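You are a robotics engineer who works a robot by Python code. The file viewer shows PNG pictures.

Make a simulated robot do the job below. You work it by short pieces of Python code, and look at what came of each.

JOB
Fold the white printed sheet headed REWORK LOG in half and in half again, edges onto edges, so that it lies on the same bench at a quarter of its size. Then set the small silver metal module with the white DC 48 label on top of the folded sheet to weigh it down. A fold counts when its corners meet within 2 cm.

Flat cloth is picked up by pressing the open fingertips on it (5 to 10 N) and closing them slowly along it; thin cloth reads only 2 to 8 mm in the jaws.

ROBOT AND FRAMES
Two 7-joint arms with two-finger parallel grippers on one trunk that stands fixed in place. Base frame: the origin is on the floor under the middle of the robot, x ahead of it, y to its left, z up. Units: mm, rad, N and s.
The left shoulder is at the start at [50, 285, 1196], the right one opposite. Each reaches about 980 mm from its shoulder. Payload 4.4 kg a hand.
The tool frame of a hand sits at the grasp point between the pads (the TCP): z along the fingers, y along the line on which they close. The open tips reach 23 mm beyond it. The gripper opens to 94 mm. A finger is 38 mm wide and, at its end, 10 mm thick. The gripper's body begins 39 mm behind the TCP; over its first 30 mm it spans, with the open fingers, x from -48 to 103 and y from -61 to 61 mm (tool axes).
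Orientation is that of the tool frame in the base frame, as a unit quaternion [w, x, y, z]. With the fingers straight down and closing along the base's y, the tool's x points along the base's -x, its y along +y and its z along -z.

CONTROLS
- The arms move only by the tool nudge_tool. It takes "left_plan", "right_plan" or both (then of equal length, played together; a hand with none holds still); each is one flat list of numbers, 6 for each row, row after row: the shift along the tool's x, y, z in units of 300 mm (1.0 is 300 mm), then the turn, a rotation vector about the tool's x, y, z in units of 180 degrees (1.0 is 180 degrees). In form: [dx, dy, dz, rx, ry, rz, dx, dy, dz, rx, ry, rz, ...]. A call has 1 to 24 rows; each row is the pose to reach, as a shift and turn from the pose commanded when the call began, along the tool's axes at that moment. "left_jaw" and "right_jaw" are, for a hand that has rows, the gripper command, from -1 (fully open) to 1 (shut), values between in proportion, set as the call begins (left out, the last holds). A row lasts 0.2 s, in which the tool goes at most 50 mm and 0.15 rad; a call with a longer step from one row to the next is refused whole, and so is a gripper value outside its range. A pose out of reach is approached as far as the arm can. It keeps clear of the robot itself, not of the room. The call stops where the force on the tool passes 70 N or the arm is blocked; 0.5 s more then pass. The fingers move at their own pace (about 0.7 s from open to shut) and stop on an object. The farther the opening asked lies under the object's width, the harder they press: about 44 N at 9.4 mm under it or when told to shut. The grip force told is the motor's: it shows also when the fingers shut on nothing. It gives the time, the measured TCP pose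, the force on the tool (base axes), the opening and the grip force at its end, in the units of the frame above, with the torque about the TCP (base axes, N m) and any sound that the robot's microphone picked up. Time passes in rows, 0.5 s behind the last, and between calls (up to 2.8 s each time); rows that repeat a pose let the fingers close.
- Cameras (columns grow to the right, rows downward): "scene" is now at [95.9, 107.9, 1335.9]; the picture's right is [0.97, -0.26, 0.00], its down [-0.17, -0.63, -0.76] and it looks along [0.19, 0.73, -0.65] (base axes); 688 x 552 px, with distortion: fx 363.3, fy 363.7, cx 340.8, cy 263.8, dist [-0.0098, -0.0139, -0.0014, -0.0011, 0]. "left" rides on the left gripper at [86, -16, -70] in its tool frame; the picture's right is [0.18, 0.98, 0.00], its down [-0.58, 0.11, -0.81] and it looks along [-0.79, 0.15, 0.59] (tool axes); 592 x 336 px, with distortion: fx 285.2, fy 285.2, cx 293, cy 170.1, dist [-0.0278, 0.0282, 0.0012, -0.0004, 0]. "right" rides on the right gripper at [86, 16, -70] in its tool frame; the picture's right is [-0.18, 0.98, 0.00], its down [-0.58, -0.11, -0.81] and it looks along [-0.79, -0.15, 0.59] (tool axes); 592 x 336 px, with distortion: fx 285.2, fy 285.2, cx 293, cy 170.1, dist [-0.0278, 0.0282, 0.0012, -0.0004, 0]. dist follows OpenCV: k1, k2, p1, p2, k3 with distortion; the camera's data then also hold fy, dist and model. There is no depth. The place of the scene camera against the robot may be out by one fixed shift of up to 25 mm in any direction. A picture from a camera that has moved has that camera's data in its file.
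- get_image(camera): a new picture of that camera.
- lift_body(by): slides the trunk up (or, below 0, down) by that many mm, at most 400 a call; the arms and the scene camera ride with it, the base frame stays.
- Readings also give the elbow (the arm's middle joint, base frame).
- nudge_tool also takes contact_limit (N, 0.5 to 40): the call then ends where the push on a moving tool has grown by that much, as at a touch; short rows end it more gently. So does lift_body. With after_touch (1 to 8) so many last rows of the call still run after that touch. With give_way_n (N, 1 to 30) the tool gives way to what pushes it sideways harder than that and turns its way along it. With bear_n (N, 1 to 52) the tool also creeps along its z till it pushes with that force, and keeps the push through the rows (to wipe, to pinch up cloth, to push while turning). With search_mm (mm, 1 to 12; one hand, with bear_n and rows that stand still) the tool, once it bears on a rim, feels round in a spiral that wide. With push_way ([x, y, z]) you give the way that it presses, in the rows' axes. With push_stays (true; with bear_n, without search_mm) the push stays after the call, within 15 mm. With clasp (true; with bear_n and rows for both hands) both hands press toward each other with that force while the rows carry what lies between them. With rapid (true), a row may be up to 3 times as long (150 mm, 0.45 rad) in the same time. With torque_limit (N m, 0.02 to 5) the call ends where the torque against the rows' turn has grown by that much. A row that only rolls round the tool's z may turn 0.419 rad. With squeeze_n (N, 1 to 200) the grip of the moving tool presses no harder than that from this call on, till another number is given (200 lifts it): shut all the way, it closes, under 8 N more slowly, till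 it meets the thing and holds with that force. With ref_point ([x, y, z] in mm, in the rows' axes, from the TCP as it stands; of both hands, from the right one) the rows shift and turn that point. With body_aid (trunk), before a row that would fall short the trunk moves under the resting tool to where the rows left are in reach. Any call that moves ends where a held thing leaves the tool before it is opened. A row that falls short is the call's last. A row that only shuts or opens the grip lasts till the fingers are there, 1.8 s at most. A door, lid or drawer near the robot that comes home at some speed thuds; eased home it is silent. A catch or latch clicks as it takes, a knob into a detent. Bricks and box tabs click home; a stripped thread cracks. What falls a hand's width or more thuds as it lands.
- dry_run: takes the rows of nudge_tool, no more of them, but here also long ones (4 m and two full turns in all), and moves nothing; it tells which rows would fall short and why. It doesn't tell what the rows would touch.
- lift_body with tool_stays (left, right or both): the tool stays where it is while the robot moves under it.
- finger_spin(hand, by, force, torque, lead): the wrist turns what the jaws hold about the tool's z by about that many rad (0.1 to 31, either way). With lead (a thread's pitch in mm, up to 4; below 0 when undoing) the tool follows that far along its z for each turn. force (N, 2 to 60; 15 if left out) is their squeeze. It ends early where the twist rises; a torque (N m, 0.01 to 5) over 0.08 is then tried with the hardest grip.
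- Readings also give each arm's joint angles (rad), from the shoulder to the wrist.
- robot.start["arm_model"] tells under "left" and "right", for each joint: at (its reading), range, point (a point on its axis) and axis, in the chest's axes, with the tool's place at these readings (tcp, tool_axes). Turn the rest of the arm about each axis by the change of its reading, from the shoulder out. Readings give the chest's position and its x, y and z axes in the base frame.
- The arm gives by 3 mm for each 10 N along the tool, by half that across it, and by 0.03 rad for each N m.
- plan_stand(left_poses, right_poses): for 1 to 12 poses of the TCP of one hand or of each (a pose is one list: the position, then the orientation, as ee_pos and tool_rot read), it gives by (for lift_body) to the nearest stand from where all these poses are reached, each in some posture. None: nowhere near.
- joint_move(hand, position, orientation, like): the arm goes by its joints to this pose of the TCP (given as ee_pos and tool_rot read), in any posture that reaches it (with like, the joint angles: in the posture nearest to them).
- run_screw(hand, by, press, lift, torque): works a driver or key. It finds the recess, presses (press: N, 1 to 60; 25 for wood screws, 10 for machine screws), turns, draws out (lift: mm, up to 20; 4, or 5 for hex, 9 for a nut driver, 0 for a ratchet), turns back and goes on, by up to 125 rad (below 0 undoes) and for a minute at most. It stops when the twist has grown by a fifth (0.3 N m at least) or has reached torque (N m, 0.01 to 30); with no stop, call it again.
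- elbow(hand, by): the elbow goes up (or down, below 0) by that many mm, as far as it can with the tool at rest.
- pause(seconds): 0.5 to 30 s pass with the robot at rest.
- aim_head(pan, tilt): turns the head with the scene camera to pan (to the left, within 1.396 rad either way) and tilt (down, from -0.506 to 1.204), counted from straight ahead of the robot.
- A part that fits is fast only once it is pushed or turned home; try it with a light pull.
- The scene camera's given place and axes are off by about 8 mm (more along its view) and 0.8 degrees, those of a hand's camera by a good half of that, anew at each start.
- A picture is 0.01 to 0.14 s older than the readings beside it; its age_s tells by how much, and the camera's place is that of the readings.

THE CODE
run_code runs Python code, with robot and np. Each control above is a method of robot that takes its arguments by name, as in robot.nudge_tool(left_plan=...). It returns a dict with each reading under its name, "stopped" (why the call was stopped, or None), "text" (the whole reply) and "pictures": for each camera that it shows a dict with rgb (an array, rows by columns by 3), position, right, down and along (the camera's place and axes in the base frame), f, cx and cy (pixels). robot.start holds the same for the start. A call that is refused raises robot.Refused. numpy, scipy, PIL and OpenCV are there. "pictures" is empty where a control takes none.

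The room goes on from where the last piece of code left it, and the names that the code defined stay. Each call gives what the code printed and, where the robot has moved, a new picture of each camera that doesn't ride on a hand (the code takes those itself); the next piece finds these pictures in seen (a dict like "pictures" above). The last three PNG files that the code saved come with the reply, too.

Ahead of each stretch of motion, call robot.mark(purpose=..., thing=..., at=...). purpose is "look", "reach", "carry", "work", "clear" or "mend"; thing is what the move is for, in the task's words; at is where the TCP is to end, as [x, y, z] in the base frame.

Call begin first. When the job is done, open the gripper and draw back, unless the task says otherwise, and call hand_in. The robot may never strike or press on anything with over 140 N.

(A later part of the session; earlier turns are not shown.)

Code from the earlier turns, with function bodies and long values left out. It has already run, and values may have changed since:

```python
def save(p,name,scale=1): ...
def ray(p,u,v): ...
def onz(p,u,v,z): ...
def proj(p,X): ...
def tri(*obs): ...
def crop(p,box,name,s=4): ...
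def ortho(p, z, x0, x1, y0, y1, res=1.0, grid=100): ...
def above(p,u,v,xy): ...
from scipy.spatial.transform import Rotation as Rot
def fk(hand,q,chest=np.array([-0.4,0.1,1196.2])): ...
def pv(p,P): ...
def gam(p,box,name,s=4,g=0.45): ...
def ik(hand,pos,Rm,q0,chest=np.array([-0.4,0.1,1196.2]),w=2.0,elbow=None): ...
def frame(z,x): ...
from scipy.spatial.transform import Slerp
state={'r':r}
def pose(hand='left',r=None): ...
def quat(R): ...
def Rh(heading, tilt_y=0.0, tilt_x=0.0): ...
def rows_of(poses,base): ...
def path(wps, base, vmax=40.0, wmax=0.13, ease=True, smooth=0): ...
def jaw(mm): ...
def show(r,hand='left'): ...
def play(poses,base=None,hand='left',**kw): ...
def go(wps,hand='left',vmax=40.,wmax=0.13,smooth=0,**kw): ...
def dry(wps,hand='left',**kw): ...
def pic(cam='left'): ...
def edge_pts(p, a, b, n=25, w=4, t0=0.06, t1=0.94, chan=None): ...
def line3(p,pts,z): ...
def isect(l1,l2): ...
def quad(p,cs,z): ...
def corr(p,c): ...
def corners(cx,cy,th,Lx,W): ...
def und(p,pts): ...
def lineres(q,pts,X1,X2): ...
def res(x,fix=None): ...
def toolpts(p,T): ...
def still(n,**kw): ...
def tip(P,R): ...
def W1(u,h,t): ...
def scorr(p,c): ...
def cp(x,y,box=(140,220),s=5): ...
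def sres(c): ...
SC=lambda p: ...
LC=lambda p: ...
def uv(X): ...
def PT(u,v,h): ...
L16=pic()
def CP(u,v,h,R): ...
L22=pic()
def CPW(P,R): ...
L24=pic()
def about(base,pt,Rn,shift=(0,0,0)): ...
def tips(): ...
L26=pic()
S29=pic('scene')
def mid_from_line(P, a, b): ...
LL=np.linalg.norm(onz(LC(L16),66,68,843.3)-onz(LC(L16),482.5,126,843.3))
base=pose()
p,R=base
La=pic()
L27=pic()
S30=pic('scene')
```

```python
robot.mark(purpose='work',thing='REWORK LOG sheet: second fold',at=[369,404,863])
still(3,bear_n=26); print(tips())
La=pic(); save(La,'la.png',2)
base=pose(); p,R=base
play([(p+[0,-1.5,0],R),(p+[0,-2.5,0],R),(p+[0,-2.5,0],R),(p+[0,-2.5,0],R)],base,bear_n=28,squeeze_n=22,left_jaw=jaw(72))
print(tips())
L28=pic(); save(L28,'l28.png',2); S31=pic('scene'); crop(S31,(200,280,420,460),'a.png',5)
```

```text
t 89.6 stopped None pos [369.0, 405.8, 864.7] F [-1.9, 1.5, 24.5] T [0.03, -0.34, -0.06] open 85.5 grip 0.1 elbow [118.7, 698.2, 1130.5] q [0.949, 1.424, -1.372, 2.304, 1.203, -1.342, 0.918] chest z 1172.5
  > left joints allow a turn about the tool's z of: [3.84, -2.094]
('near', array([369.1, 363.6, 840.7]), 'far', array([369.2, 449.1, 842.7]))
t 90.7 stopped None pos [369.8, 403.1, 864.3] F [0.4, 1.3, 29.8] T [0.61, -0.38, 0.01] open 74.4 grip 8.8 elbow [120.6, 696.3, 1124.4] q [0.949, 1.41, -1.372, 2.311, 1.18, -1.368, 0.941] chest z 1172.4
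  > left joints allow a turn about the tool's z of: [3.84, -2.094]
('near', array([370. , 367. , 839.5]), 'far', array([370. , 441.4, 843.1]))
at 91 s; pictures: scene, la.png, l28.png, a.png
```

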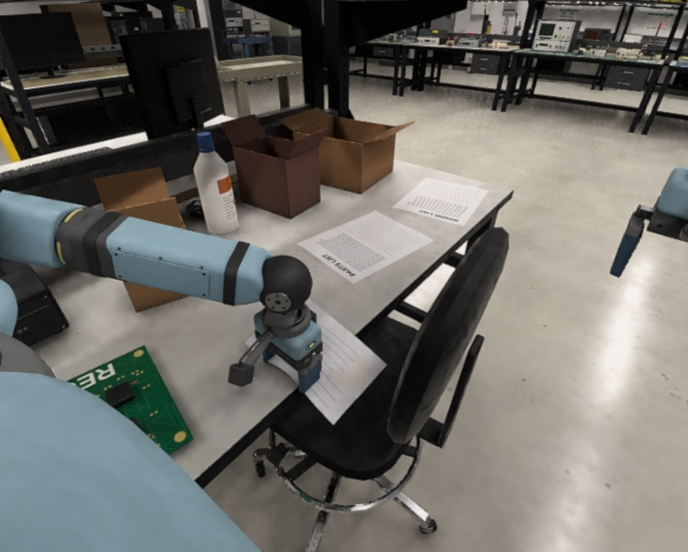

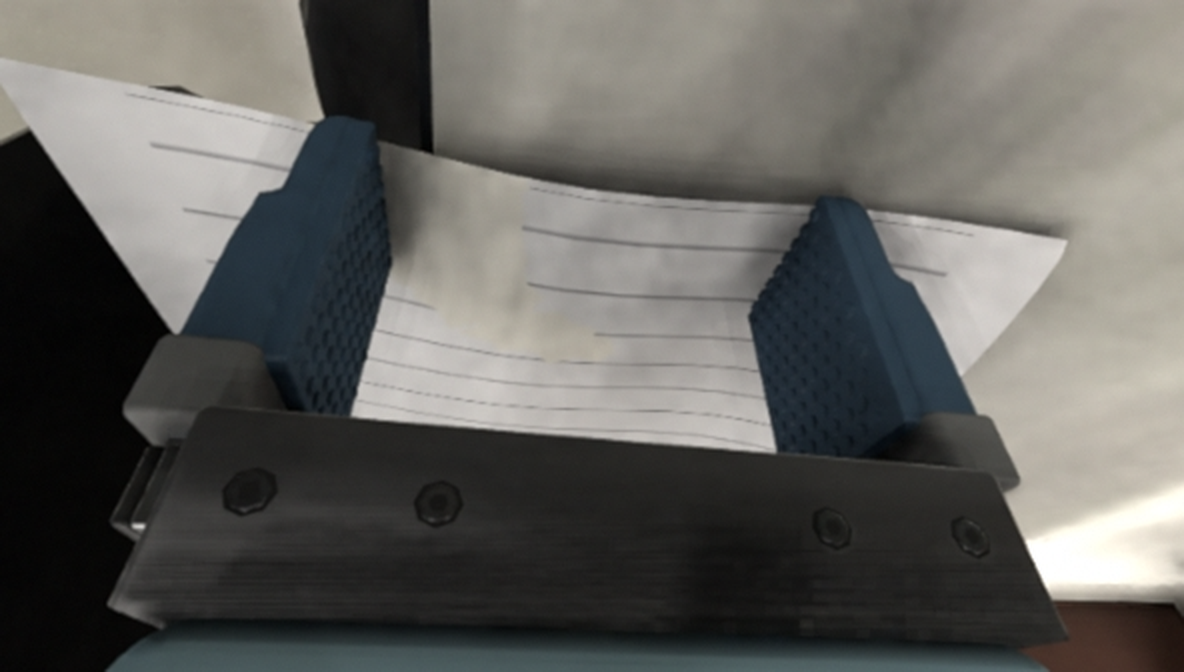

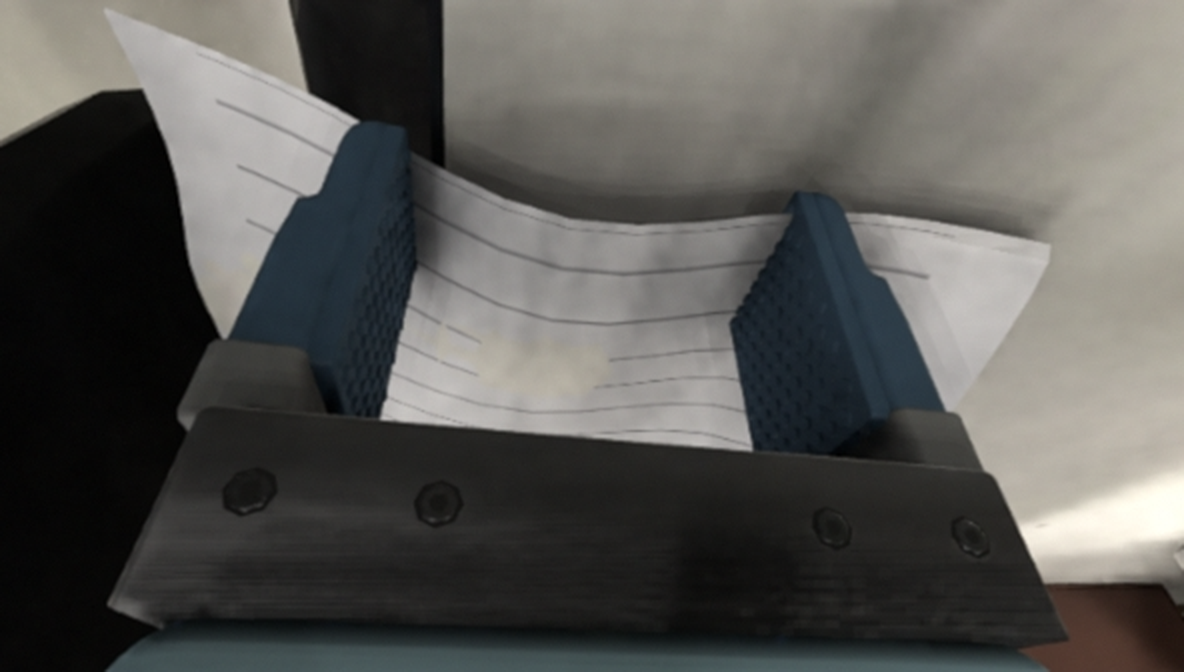

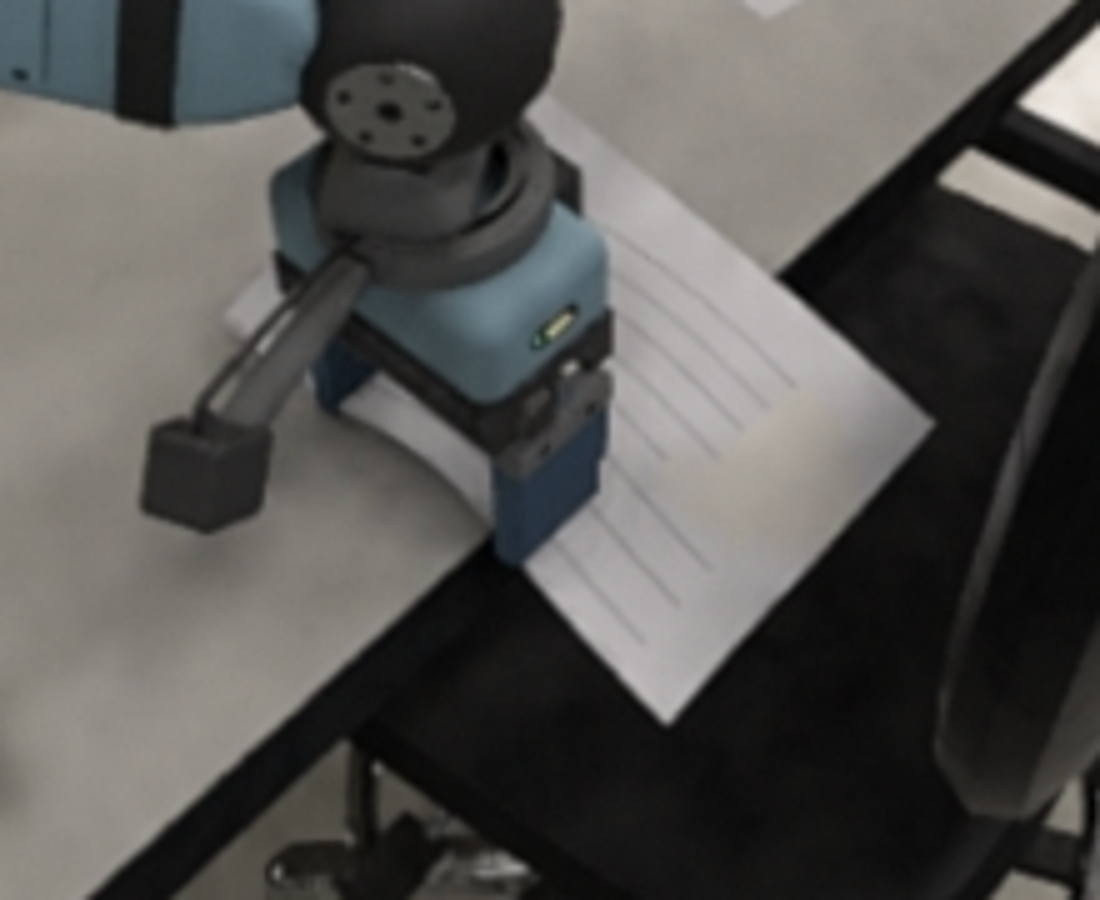

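```python
def squeeze_step(g,near_y,tilt,bear=26,sq=22,n=2,hold=2):
    base=pose(); p,R=base; g0=state['r']['left_opening']
    zf=(p+R@[0,g0/2,23])[2]; xf=(p+R@[0,0,23])[0]
    Rn=Rh(0,tilt_x=tilt,tilt_y=1)
    far=np.array([xf,near_y+g*np.cos(np.radians(tilt)),zf]); end=(far-Rn@np.array([0,g/2,23.]),Rn)
    sl=Slerp([0,1],Rot.from_matrix([R,Rn])); fr=[0.75,1.0] if n==2 else np.linspace(1/n,1,n)
    ps=[(p+f*(end[0]-p),sl(f).as_matrix()) for f in fr]+[end]*hold
    play(ps,base,bear_n=bear,squeeze_n=sq,left_jaw=jaw(g-2) if g>4 else 1); print(tips())
squeeze_step(58,368.5,-5.5)
L29=pic(); save(L29,'l29.png',2); S32=pic('scene'); crop(S32,(200,280,420,460),'a.png',5)
```

```text
t 92.2 stopped None pos [369.0, 393.7, 865.7] F [0.4, 0.8, 27.0] T [0.85, -0.51, -0.03] open 58.2 grip 11.4 elbow [138.7, 691.7, 1115.4] q [0.958, 1.365, -1.374, 2.314, 1.161, -1.449, 0.983] chest z 1172.3
  > left joints allow a turn about the tool's z of: [4.014, -1.92]
('near', array([368.7, 367. , 840. ]), 'far', array([368.7, 424.9, 845.7]))
at 92 s; pictures: scene, l29.png, a.png
```

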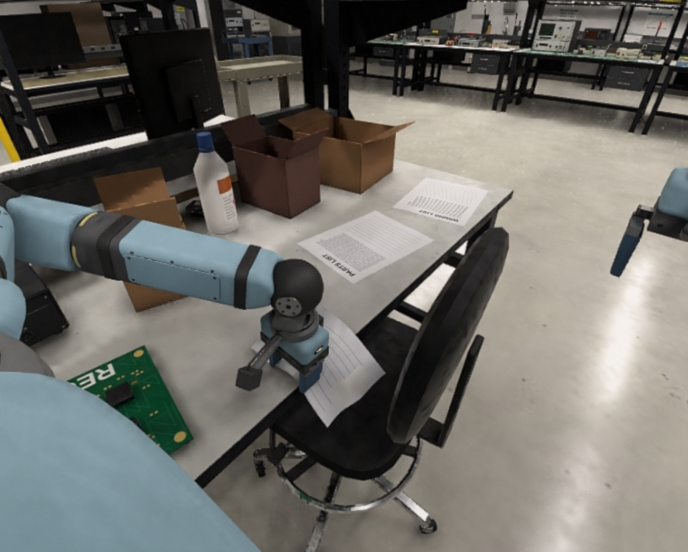

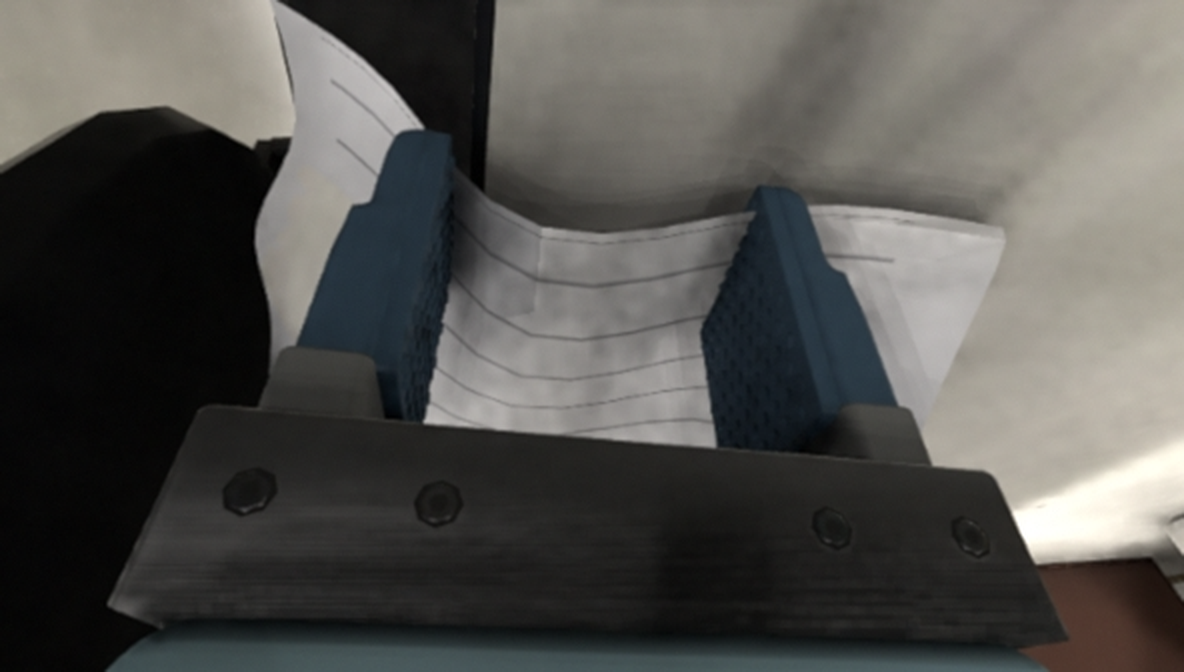

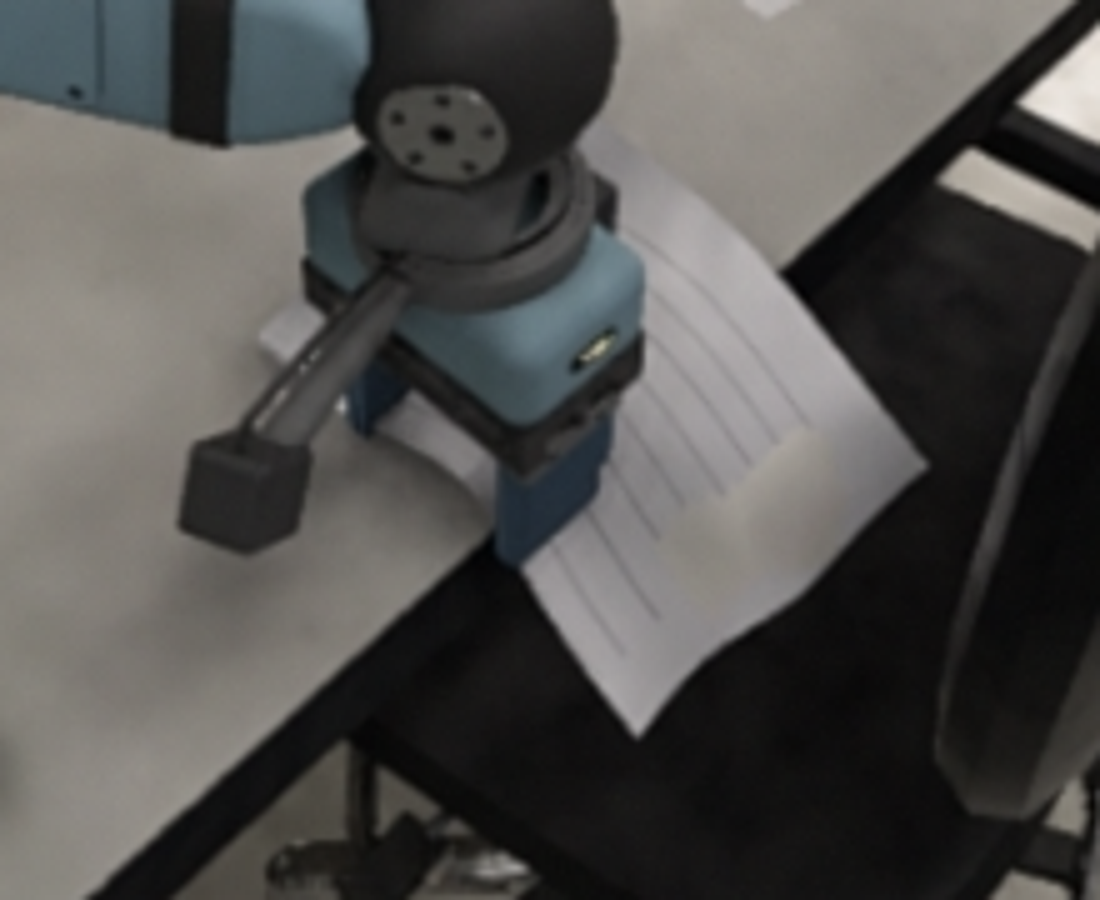

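```python
B=(200,280)
for P_,S_,hn,sn,hf,sf in ((L27,S30,(-4,33),(678,690),(532.5,119.5),(213,322)),(L28,S31,(53,4),(668,725),(525,122),(226,320)),(L29,S32,(136.5,0),(638,740),(501.5,116),(260,340))):
    p,R=P_['tool']; g=P_['open']; nt=p+R@[17,-g/2,23]; ft=p+R@[17,g/2,23]
    Xn,e1=tri((LC(P_),*hn),(SC(S_),*cp(*sn,B))); Xf,e2=tri((LC(P_),*hf),(SC(S_),*cp(*sf,B)))
    print('near end',Xn,np.linalg.norm((Xn-nt)[1:]).round(1),e1,'| far end',Xf,np.linalg.norm((Xf-ft)[1:]).round(1),e2)
crop(S32,(240,330,340,410),'a.png',10); crop(L29,(130,40,520,220),'b.png',3)
```

```text
near end [356.16 295.54 830.41] 69.3 [array([-0.4, -0.9]), array([ 0.1, -0.2])] | far end [347.19 502.04 849.52] 52.8 [array([-1.9,  0.9]), array([-0.4,  0.1])]
near end [356.82 301.2  802.39] 75.5 [array([0.8, 2.1]), array([-0.2,  0.4])] | far end [347.53 496.44 853.92] 56.2 [array([-5.1,  2.3]), array([-1. ,  0.2])]
near end [363.17 319.02 769.32] 85.6 [array([-0.5, -2.5]), array([ 0.4, -0.7])] | far end [347.55 475.37 859.16] 52.2 [array([-2.7,  1.5]), array([-0.6,  0.1])]
at 92 s; pictures: a.png, b.png
```

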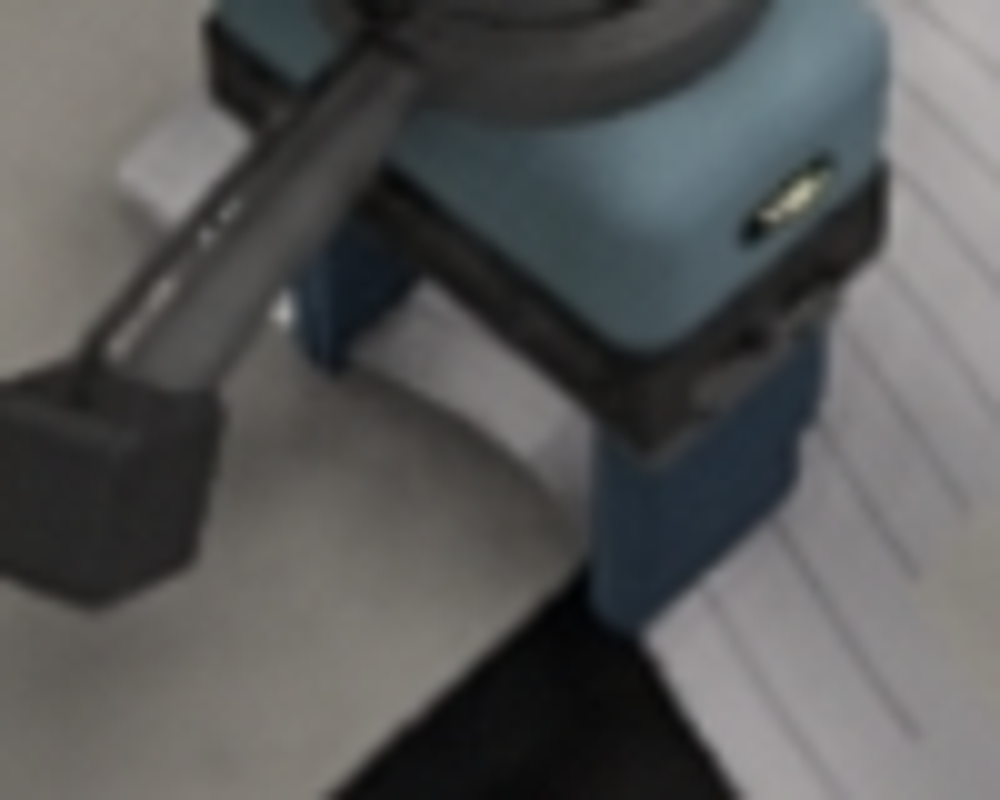

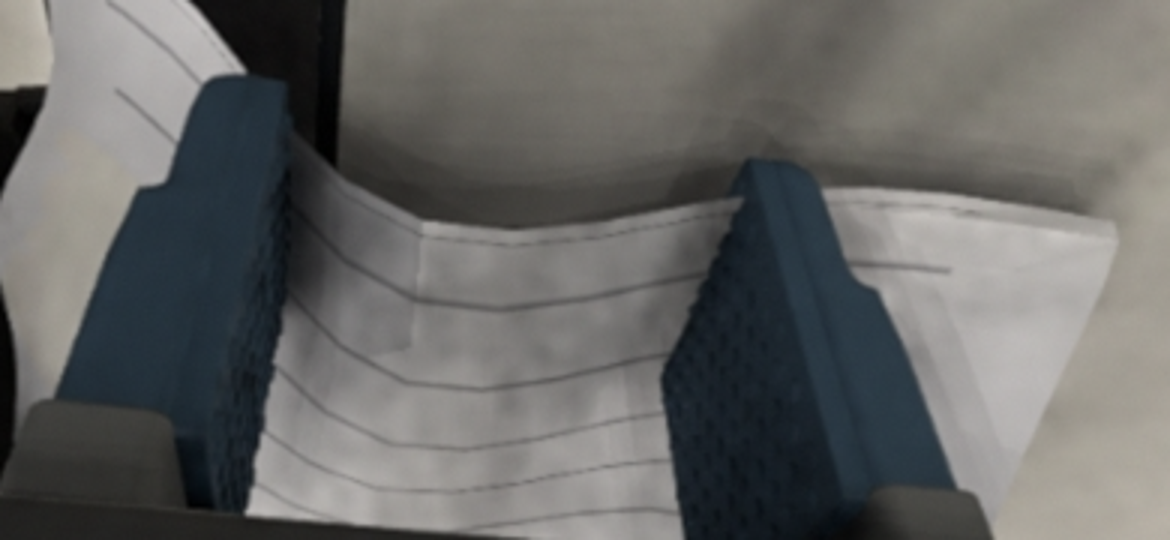

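```python
robot.mark(purpose='mend',thing='REWORK LOG sheet: centre the second ridge',at=[369,428,865])
base=pose(); p,R=base
def farpose(y,g,tilt,z=842.0,x=368.7):
    Rn=Rh(0,tilt_x=tilt,tilt_y=1); return (np.array([x,y,z])-Rn@np.array([0,g/2,23.]),Rn)
wps=[farpose(460,94,0.3,844),farpose(475,94,0.3,844)]
ps=path(wps,base,vmax=7,wmax=0.03)
play(ps+[ps[-1]],base,bear_n=12,left_jaw=-1); print(tips())
L30=pic(); save(L30,'l30.png',2); S33=pic('scene'); crop(S33,(200,280,420,460),'a.png',5)
```

```text
t 94.1 stopped None pos [369.5, 427.2, 866.1] F [1.5, -4.9, 16.6] T [-0.03, -0.29, -0.12] open 94.1 grip 0.1 elbow [99.7, 700.1, 1144.0] q [0.937, 1.48, -1.349, 2.265, 1.302, -1.292, 0.808] chest z 1172.3
  > left joints allow a turn about the tool's z of: [3.665, -2.094]
('near', array([368.8, 379.5, 844.5]), 'far', array([369. , 473.5, 841.7]))
at 94 s; pictures: scene, l30.png, a.png
```

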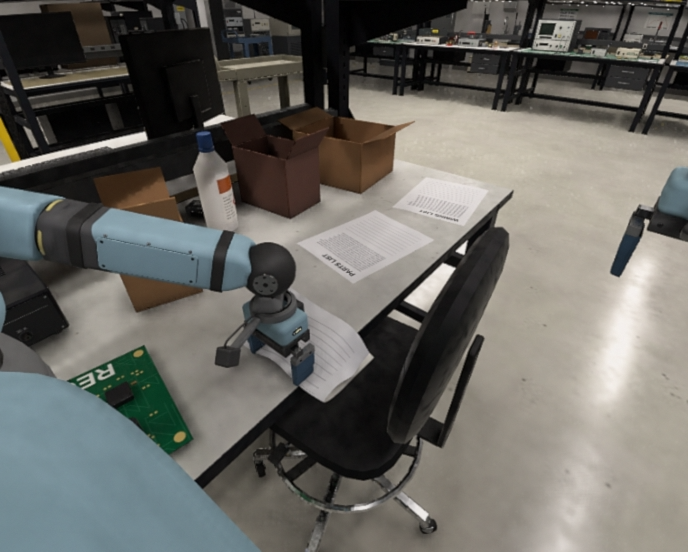

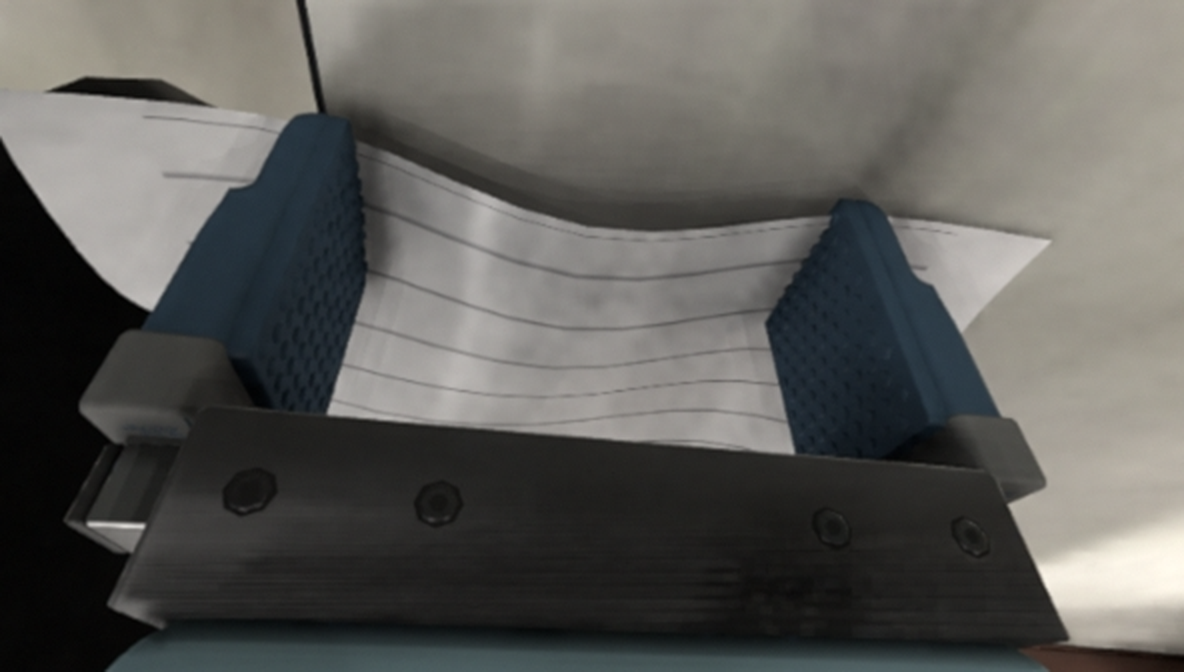

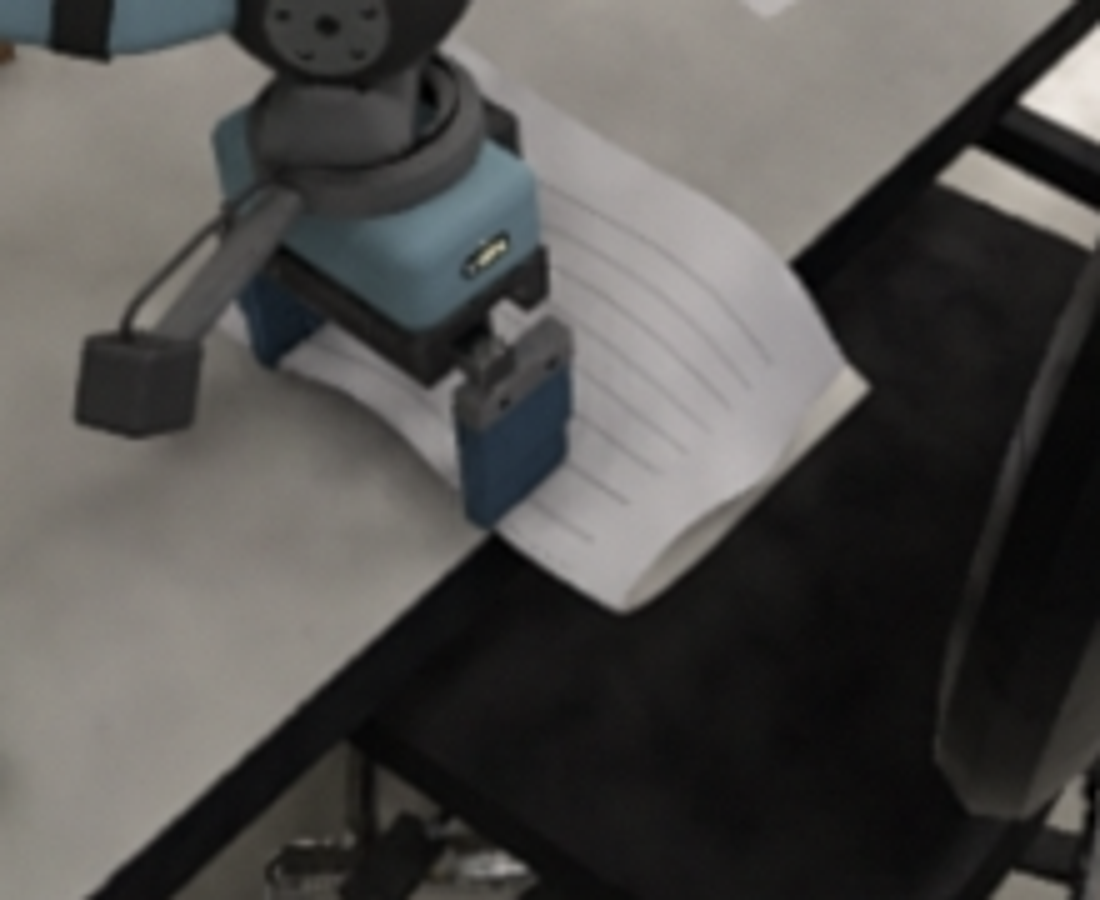

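```python
p,R=L30['tool']; g=L30['open']; nt=p+R@[17,-g/2,23]; ft=p+R@[17,g/2,23]
print(nt,ft)
for z in (843,846,850,854): print(z,'far end',onz(LC(L30),525.5,120,z),'near end',onz(SC(S33),*cp(622,610,B),z), 'line ends',onz(LC(L30),82,87,z),onz(LC(L30),463.5,133.5,z))
print('line near end',tri((LC(L30),82,87),(SC(S33),*cp(596,542,B))))
print('peak',tri((LC(L30),295,113),(SC(S33),*cp(362,402,B))))
```

```text
[351.83 379.52 844.97] [351.98 473.58 842.15]
843 far end [350.15 526.59 843.  ] near end [358.94 319.92 843.  ] line ends [370.94 339.65 843.  ] [362.99 505.9  843.  ]
846 far end [348.13 523.04 846.  ] near end [357.51 318.48 846.  ] line ends [368.27 341.96 846.  ] [360.56 502.99 846.  ]
850 far end [345.43 518.29 850.  ] near end [355.59 316.57 850.  ] line ends [364.7  345.04 850.  ] [357.32 499.11 850.  ]
854 far end [342.73 513.55 854.  ] near end [353.68 314.66 854.  ] line ends [361.13 348.11 854.  ] [354.09 495.23 854.  ]
line near end (array([369.92, 341.02, 844.9 ]), [array([0.4, 1.3]), array([-0.1,  0.3])])
peak (array([350.46, 424.55, 863.49]), [array([0.6, 2.1]), array([-0.1,  0.5])])
at 94 s; pictures: none, as the robot has not moved
```

```python
robot.mark(purpose='work',thing='REWORK LOG sheet: second fold',at=[369,428,865])
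def loadc():
    r=state['r']; F=r['left_force'];T=r['left_torque']; return round(1000*(T[0]-0.023*F[1])/F[2],1)
still(3,bear_n=34); print(tips(),loadc())
still(3,bear_n=34,squeeze_n=30,left_jaw=jaw(76)); print(tips(),loadc())
L31=pic(); save(L31,'l31.png',2); S34=pic('scene'); crop(S34,(200,280,420,460),'a.png',5)
```

```text
t 94.9 stopped None pos [369.4, 427.2, 865.7] F [-1.8, -4.7, 32.5] T [0.2, -0.52, 0.07] open 94.1 grip 0.1 elbow [100.2, 701.9, 1141.2] q [0.934, 1.48, -1.349, 2.264, 1.292, -1.286, 0.81] chest z 1172.2
  > left joints allow a turn about the tool's z of: [3.665, -2.094]
('near', array([368.9, 379.5, 844. ]), 'far', array([369.1, 473.6, 841.4])) 9.5
t 96.5 stopped None pos [369.3, 427.6, 868.0] F [-0.4, -2.0, 35.5] T [-0.26, -0.54, -0.01] open 78.1 grip 7.9 elbow [95.7, 700.8, 1141.2] q [0.934, 1.485, -1.346, 2.262, 1.306, -1.272, 0.799] chest z 1171.9
  > left joints allow a turn about the tool's z of: [3.665, -2.094]
('near', array([368.8, 387.6, 846.7]), 'far', array([369.1, 465.7, 843.4])) -6.0
at 97 s; pictures: scene, l31.png, a.png
```

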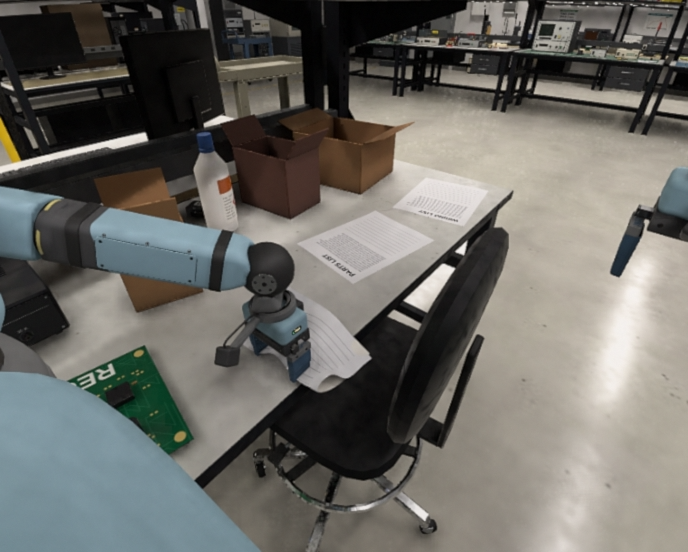

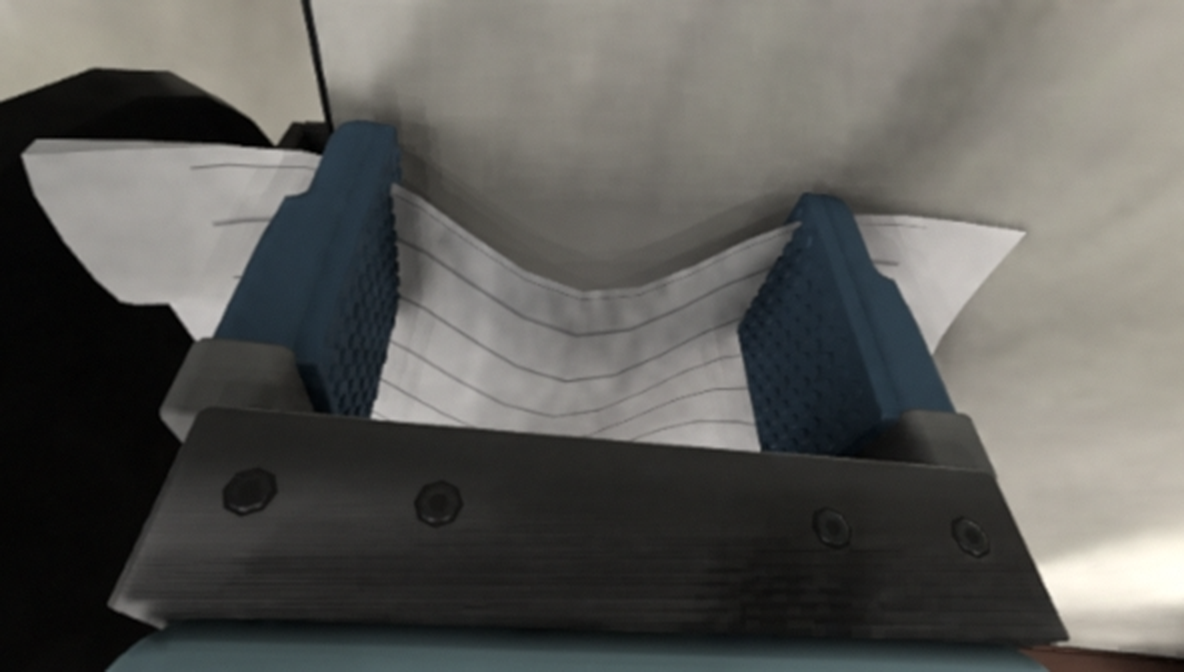

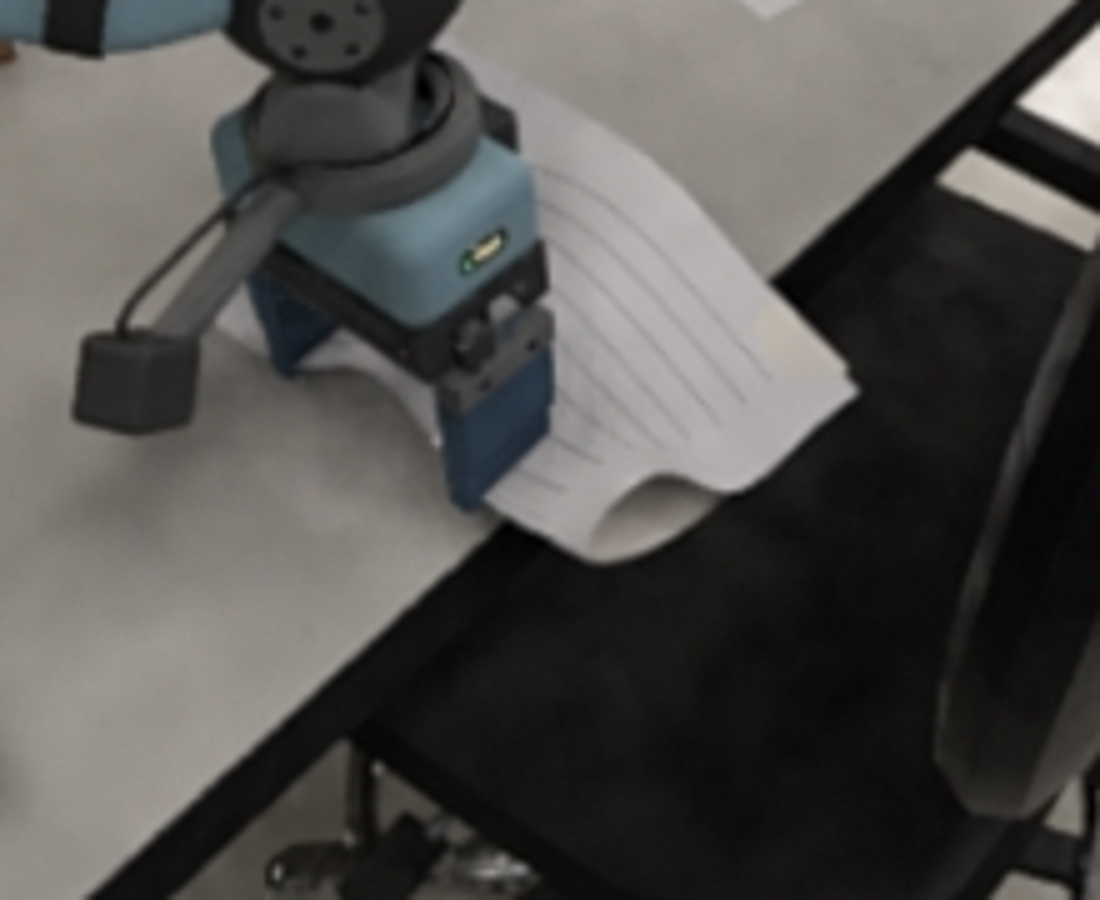

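```python
still(3,bear_n=32,squeeze_n=30,left_jaw=jaw(50)); print(tips(),loadc())
L32=pic(); save(L32,'l32.png',2); S35=pic('scene'); crop(S35,(200,280,420,460),'a.png',5)
```

```text
t 98.5 stopped None pos [369.6, 426.8, 868.1] F [0.0, -4.1, 30.7] T [-0.69, -0.52, -0.08] open 52.1 grip 7.8 elbow [95.7, 700.8, 1141.2] q [0.932, 1.487, -1.342, 2.264, 1.318, -1.269, 0.792] chest z 1171.9
  > left joints allow a turn about the tool's z of: [3.665, -2.094]
('near', array([369. , 399.6, 846.5]), 'far', array([369.3, 451.6, 843.8])) -19.4
at 99 s; pictures: scene, l32.png, a.png
```

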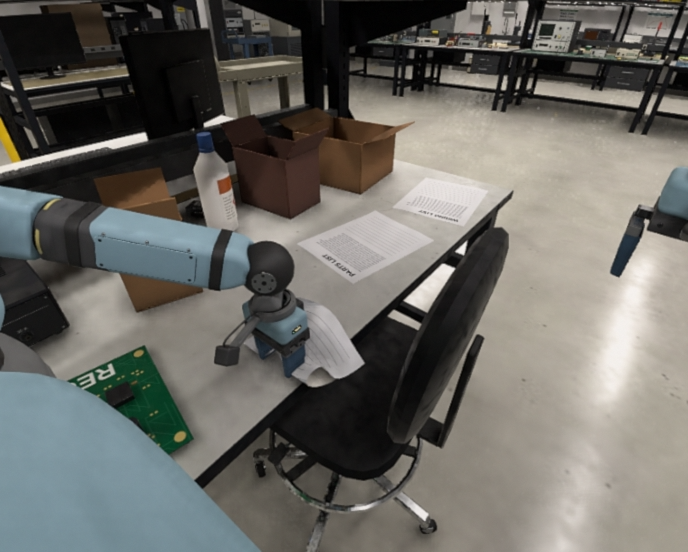

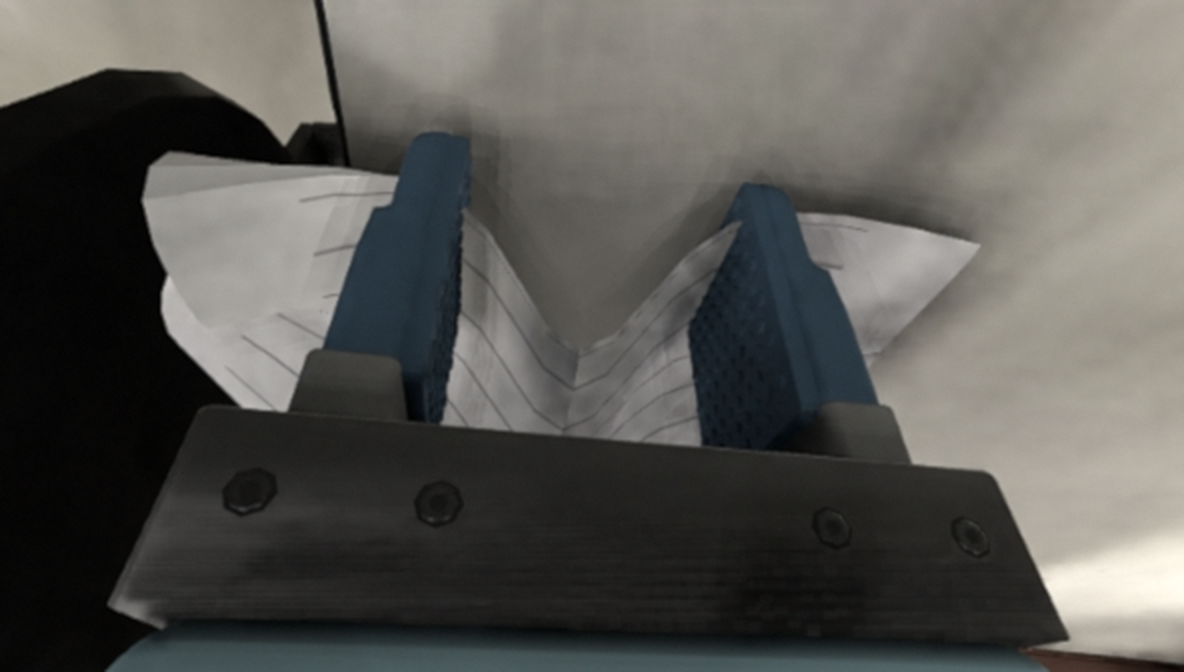

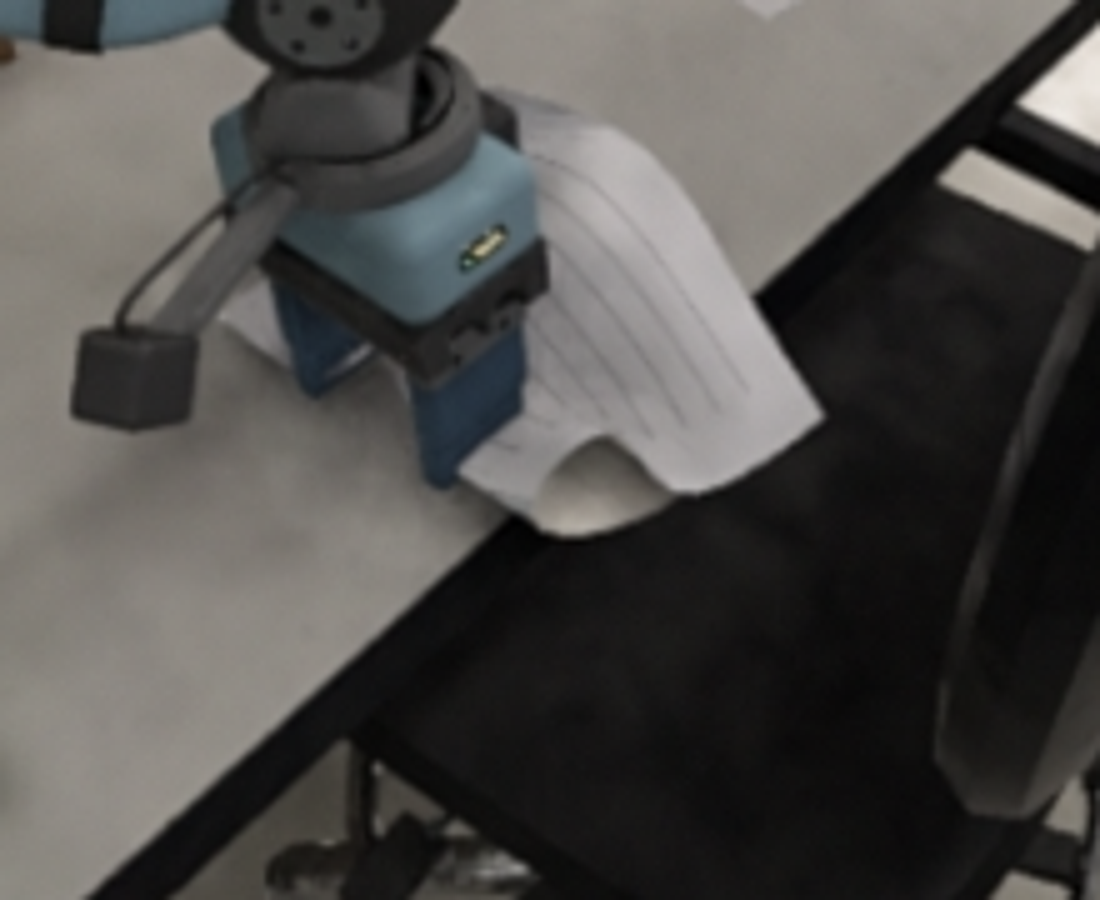

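```python
base=pose(); p,R=base
end=about(base,[0,0,23],R@Rot.from_rotvec([np.radians(1.0),0,0]).as_matrix())
play([end]*3,base,bear_n=24,squeeze_n=30,left_jaw=jaw(26)); print(tips(),loadc())
L33=pic(); save(L33,'l33.png',2); S36=pic('scene'); crop(S36,(200,280,420,460),'a.png',5)
```

```text
t 99.9 stopped None pos [370.1, 427.6, 869.6] F [2.7, -2.8, 26.9] T [-0.59, -0.42, 0.03] open 29.1 grip 10.5 elbow [91.3, 700.2, 1143.1] q [0.932, 1.494, -1.339, 2.26, 1.337, -1.258, 0.778] chest z 1171.6
  > left joints allow a turn about the tool's z of: [3.665, -2.094]
('near', array([369.6, 411.5, 847.6]), 'far', array([369.7, 440.6, 845.7])) -19.5
at 100 s; pictures: scene, l33.png, a.png
```

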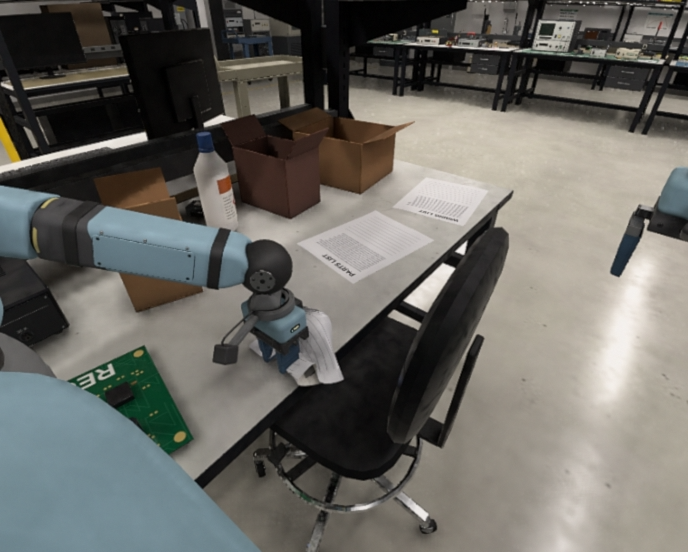

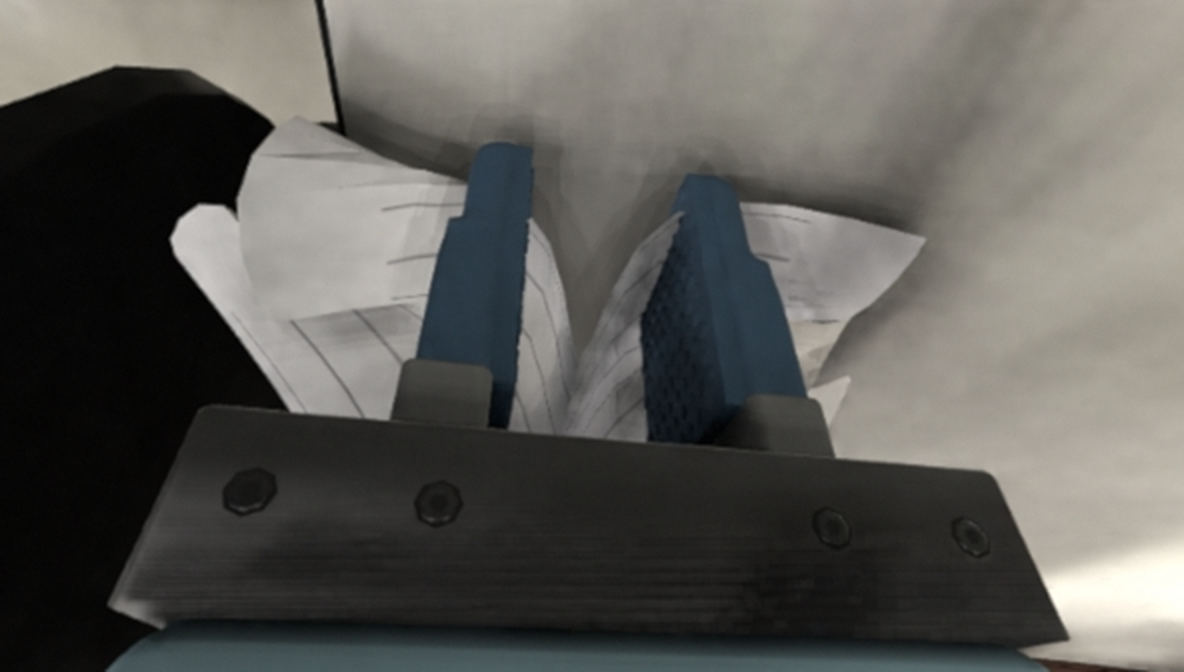

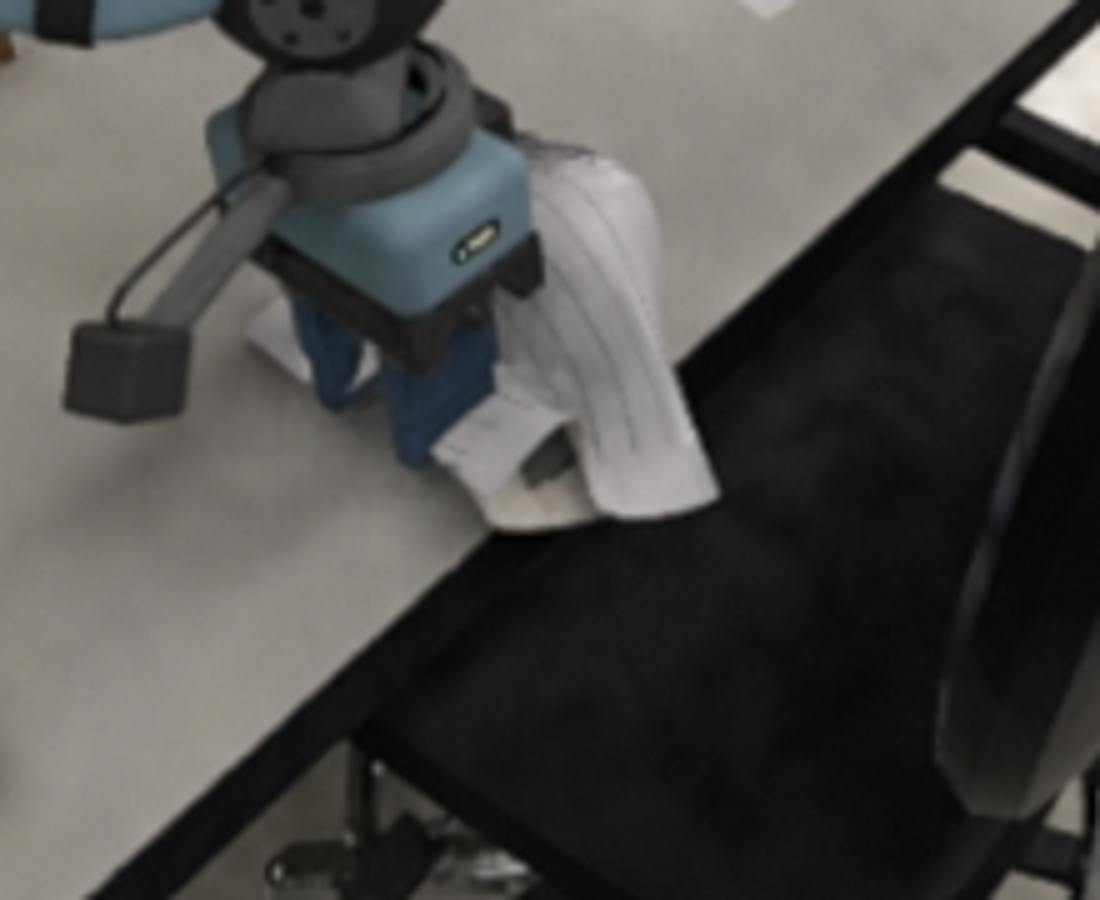

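```python
robot.mark(purpose='work',thing='REWORK LOG sheet: second fold',at=[370,440,945])
base=pose(); p,R=base
play([(p+[0,0,9],R),(p+[0,0,17],R),(p+[0,0,22],R)],base); print(tips())
La=pic(); save(La,'la.png',2)
base=pose(); p,R=base
ps=path([(p+[0,4,25],Rh(0)),(np.array([372,450,950.]),Rh(0))],base,vmax=12,smooth=1)
play(ps,base,left_jaw=1,squeeze_n=44); print(tips())
L34=pic(); save(L34,'l34.png',2); S37=pic('scene'); crop(S37,(200,240,420,420),'a.png',5)
```

```text
t 101.2 stopped None pos [370.1, 430.5, 880.6] F [0.4, -0.2, 0.3] T [0.01, -0.02, 0.05] open 26.3 grip 0.5 elbow [94.8, 700.9, 1147.7] q [0.949, 1.497, -1.316, 2.272, 1.361, -1.316, 0.784] chest z 1171.5
  > left joints allow a turn about the tool's z of: [3.665, -2.094]
('near', array([369.2, 416.3, 858.3]), 'far', array([369.2, 442.5, 857. ]))
t 103.2 stopped None pos [371.9, 448.5, 949.0] F [-0.3, 0.3, 0.1] T [-0.01, 0.0, -0.01] open 2.0 grip 44.0 elbow [65.7, 703.8, 1168.0] q [1.026, 1.573, -1.213, 2.314, 1.452, -1.435, 0.756] chest z 1171.6
  > left joints allow a turn about the tool's z of: [3.665, -2.094]
('near', array([371.8, 447.4, 926. ]), 'far', array([371.8, 449.4, 926. ]))
at 103 s; pictures: scene, la.png, l34.png, a.png
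```

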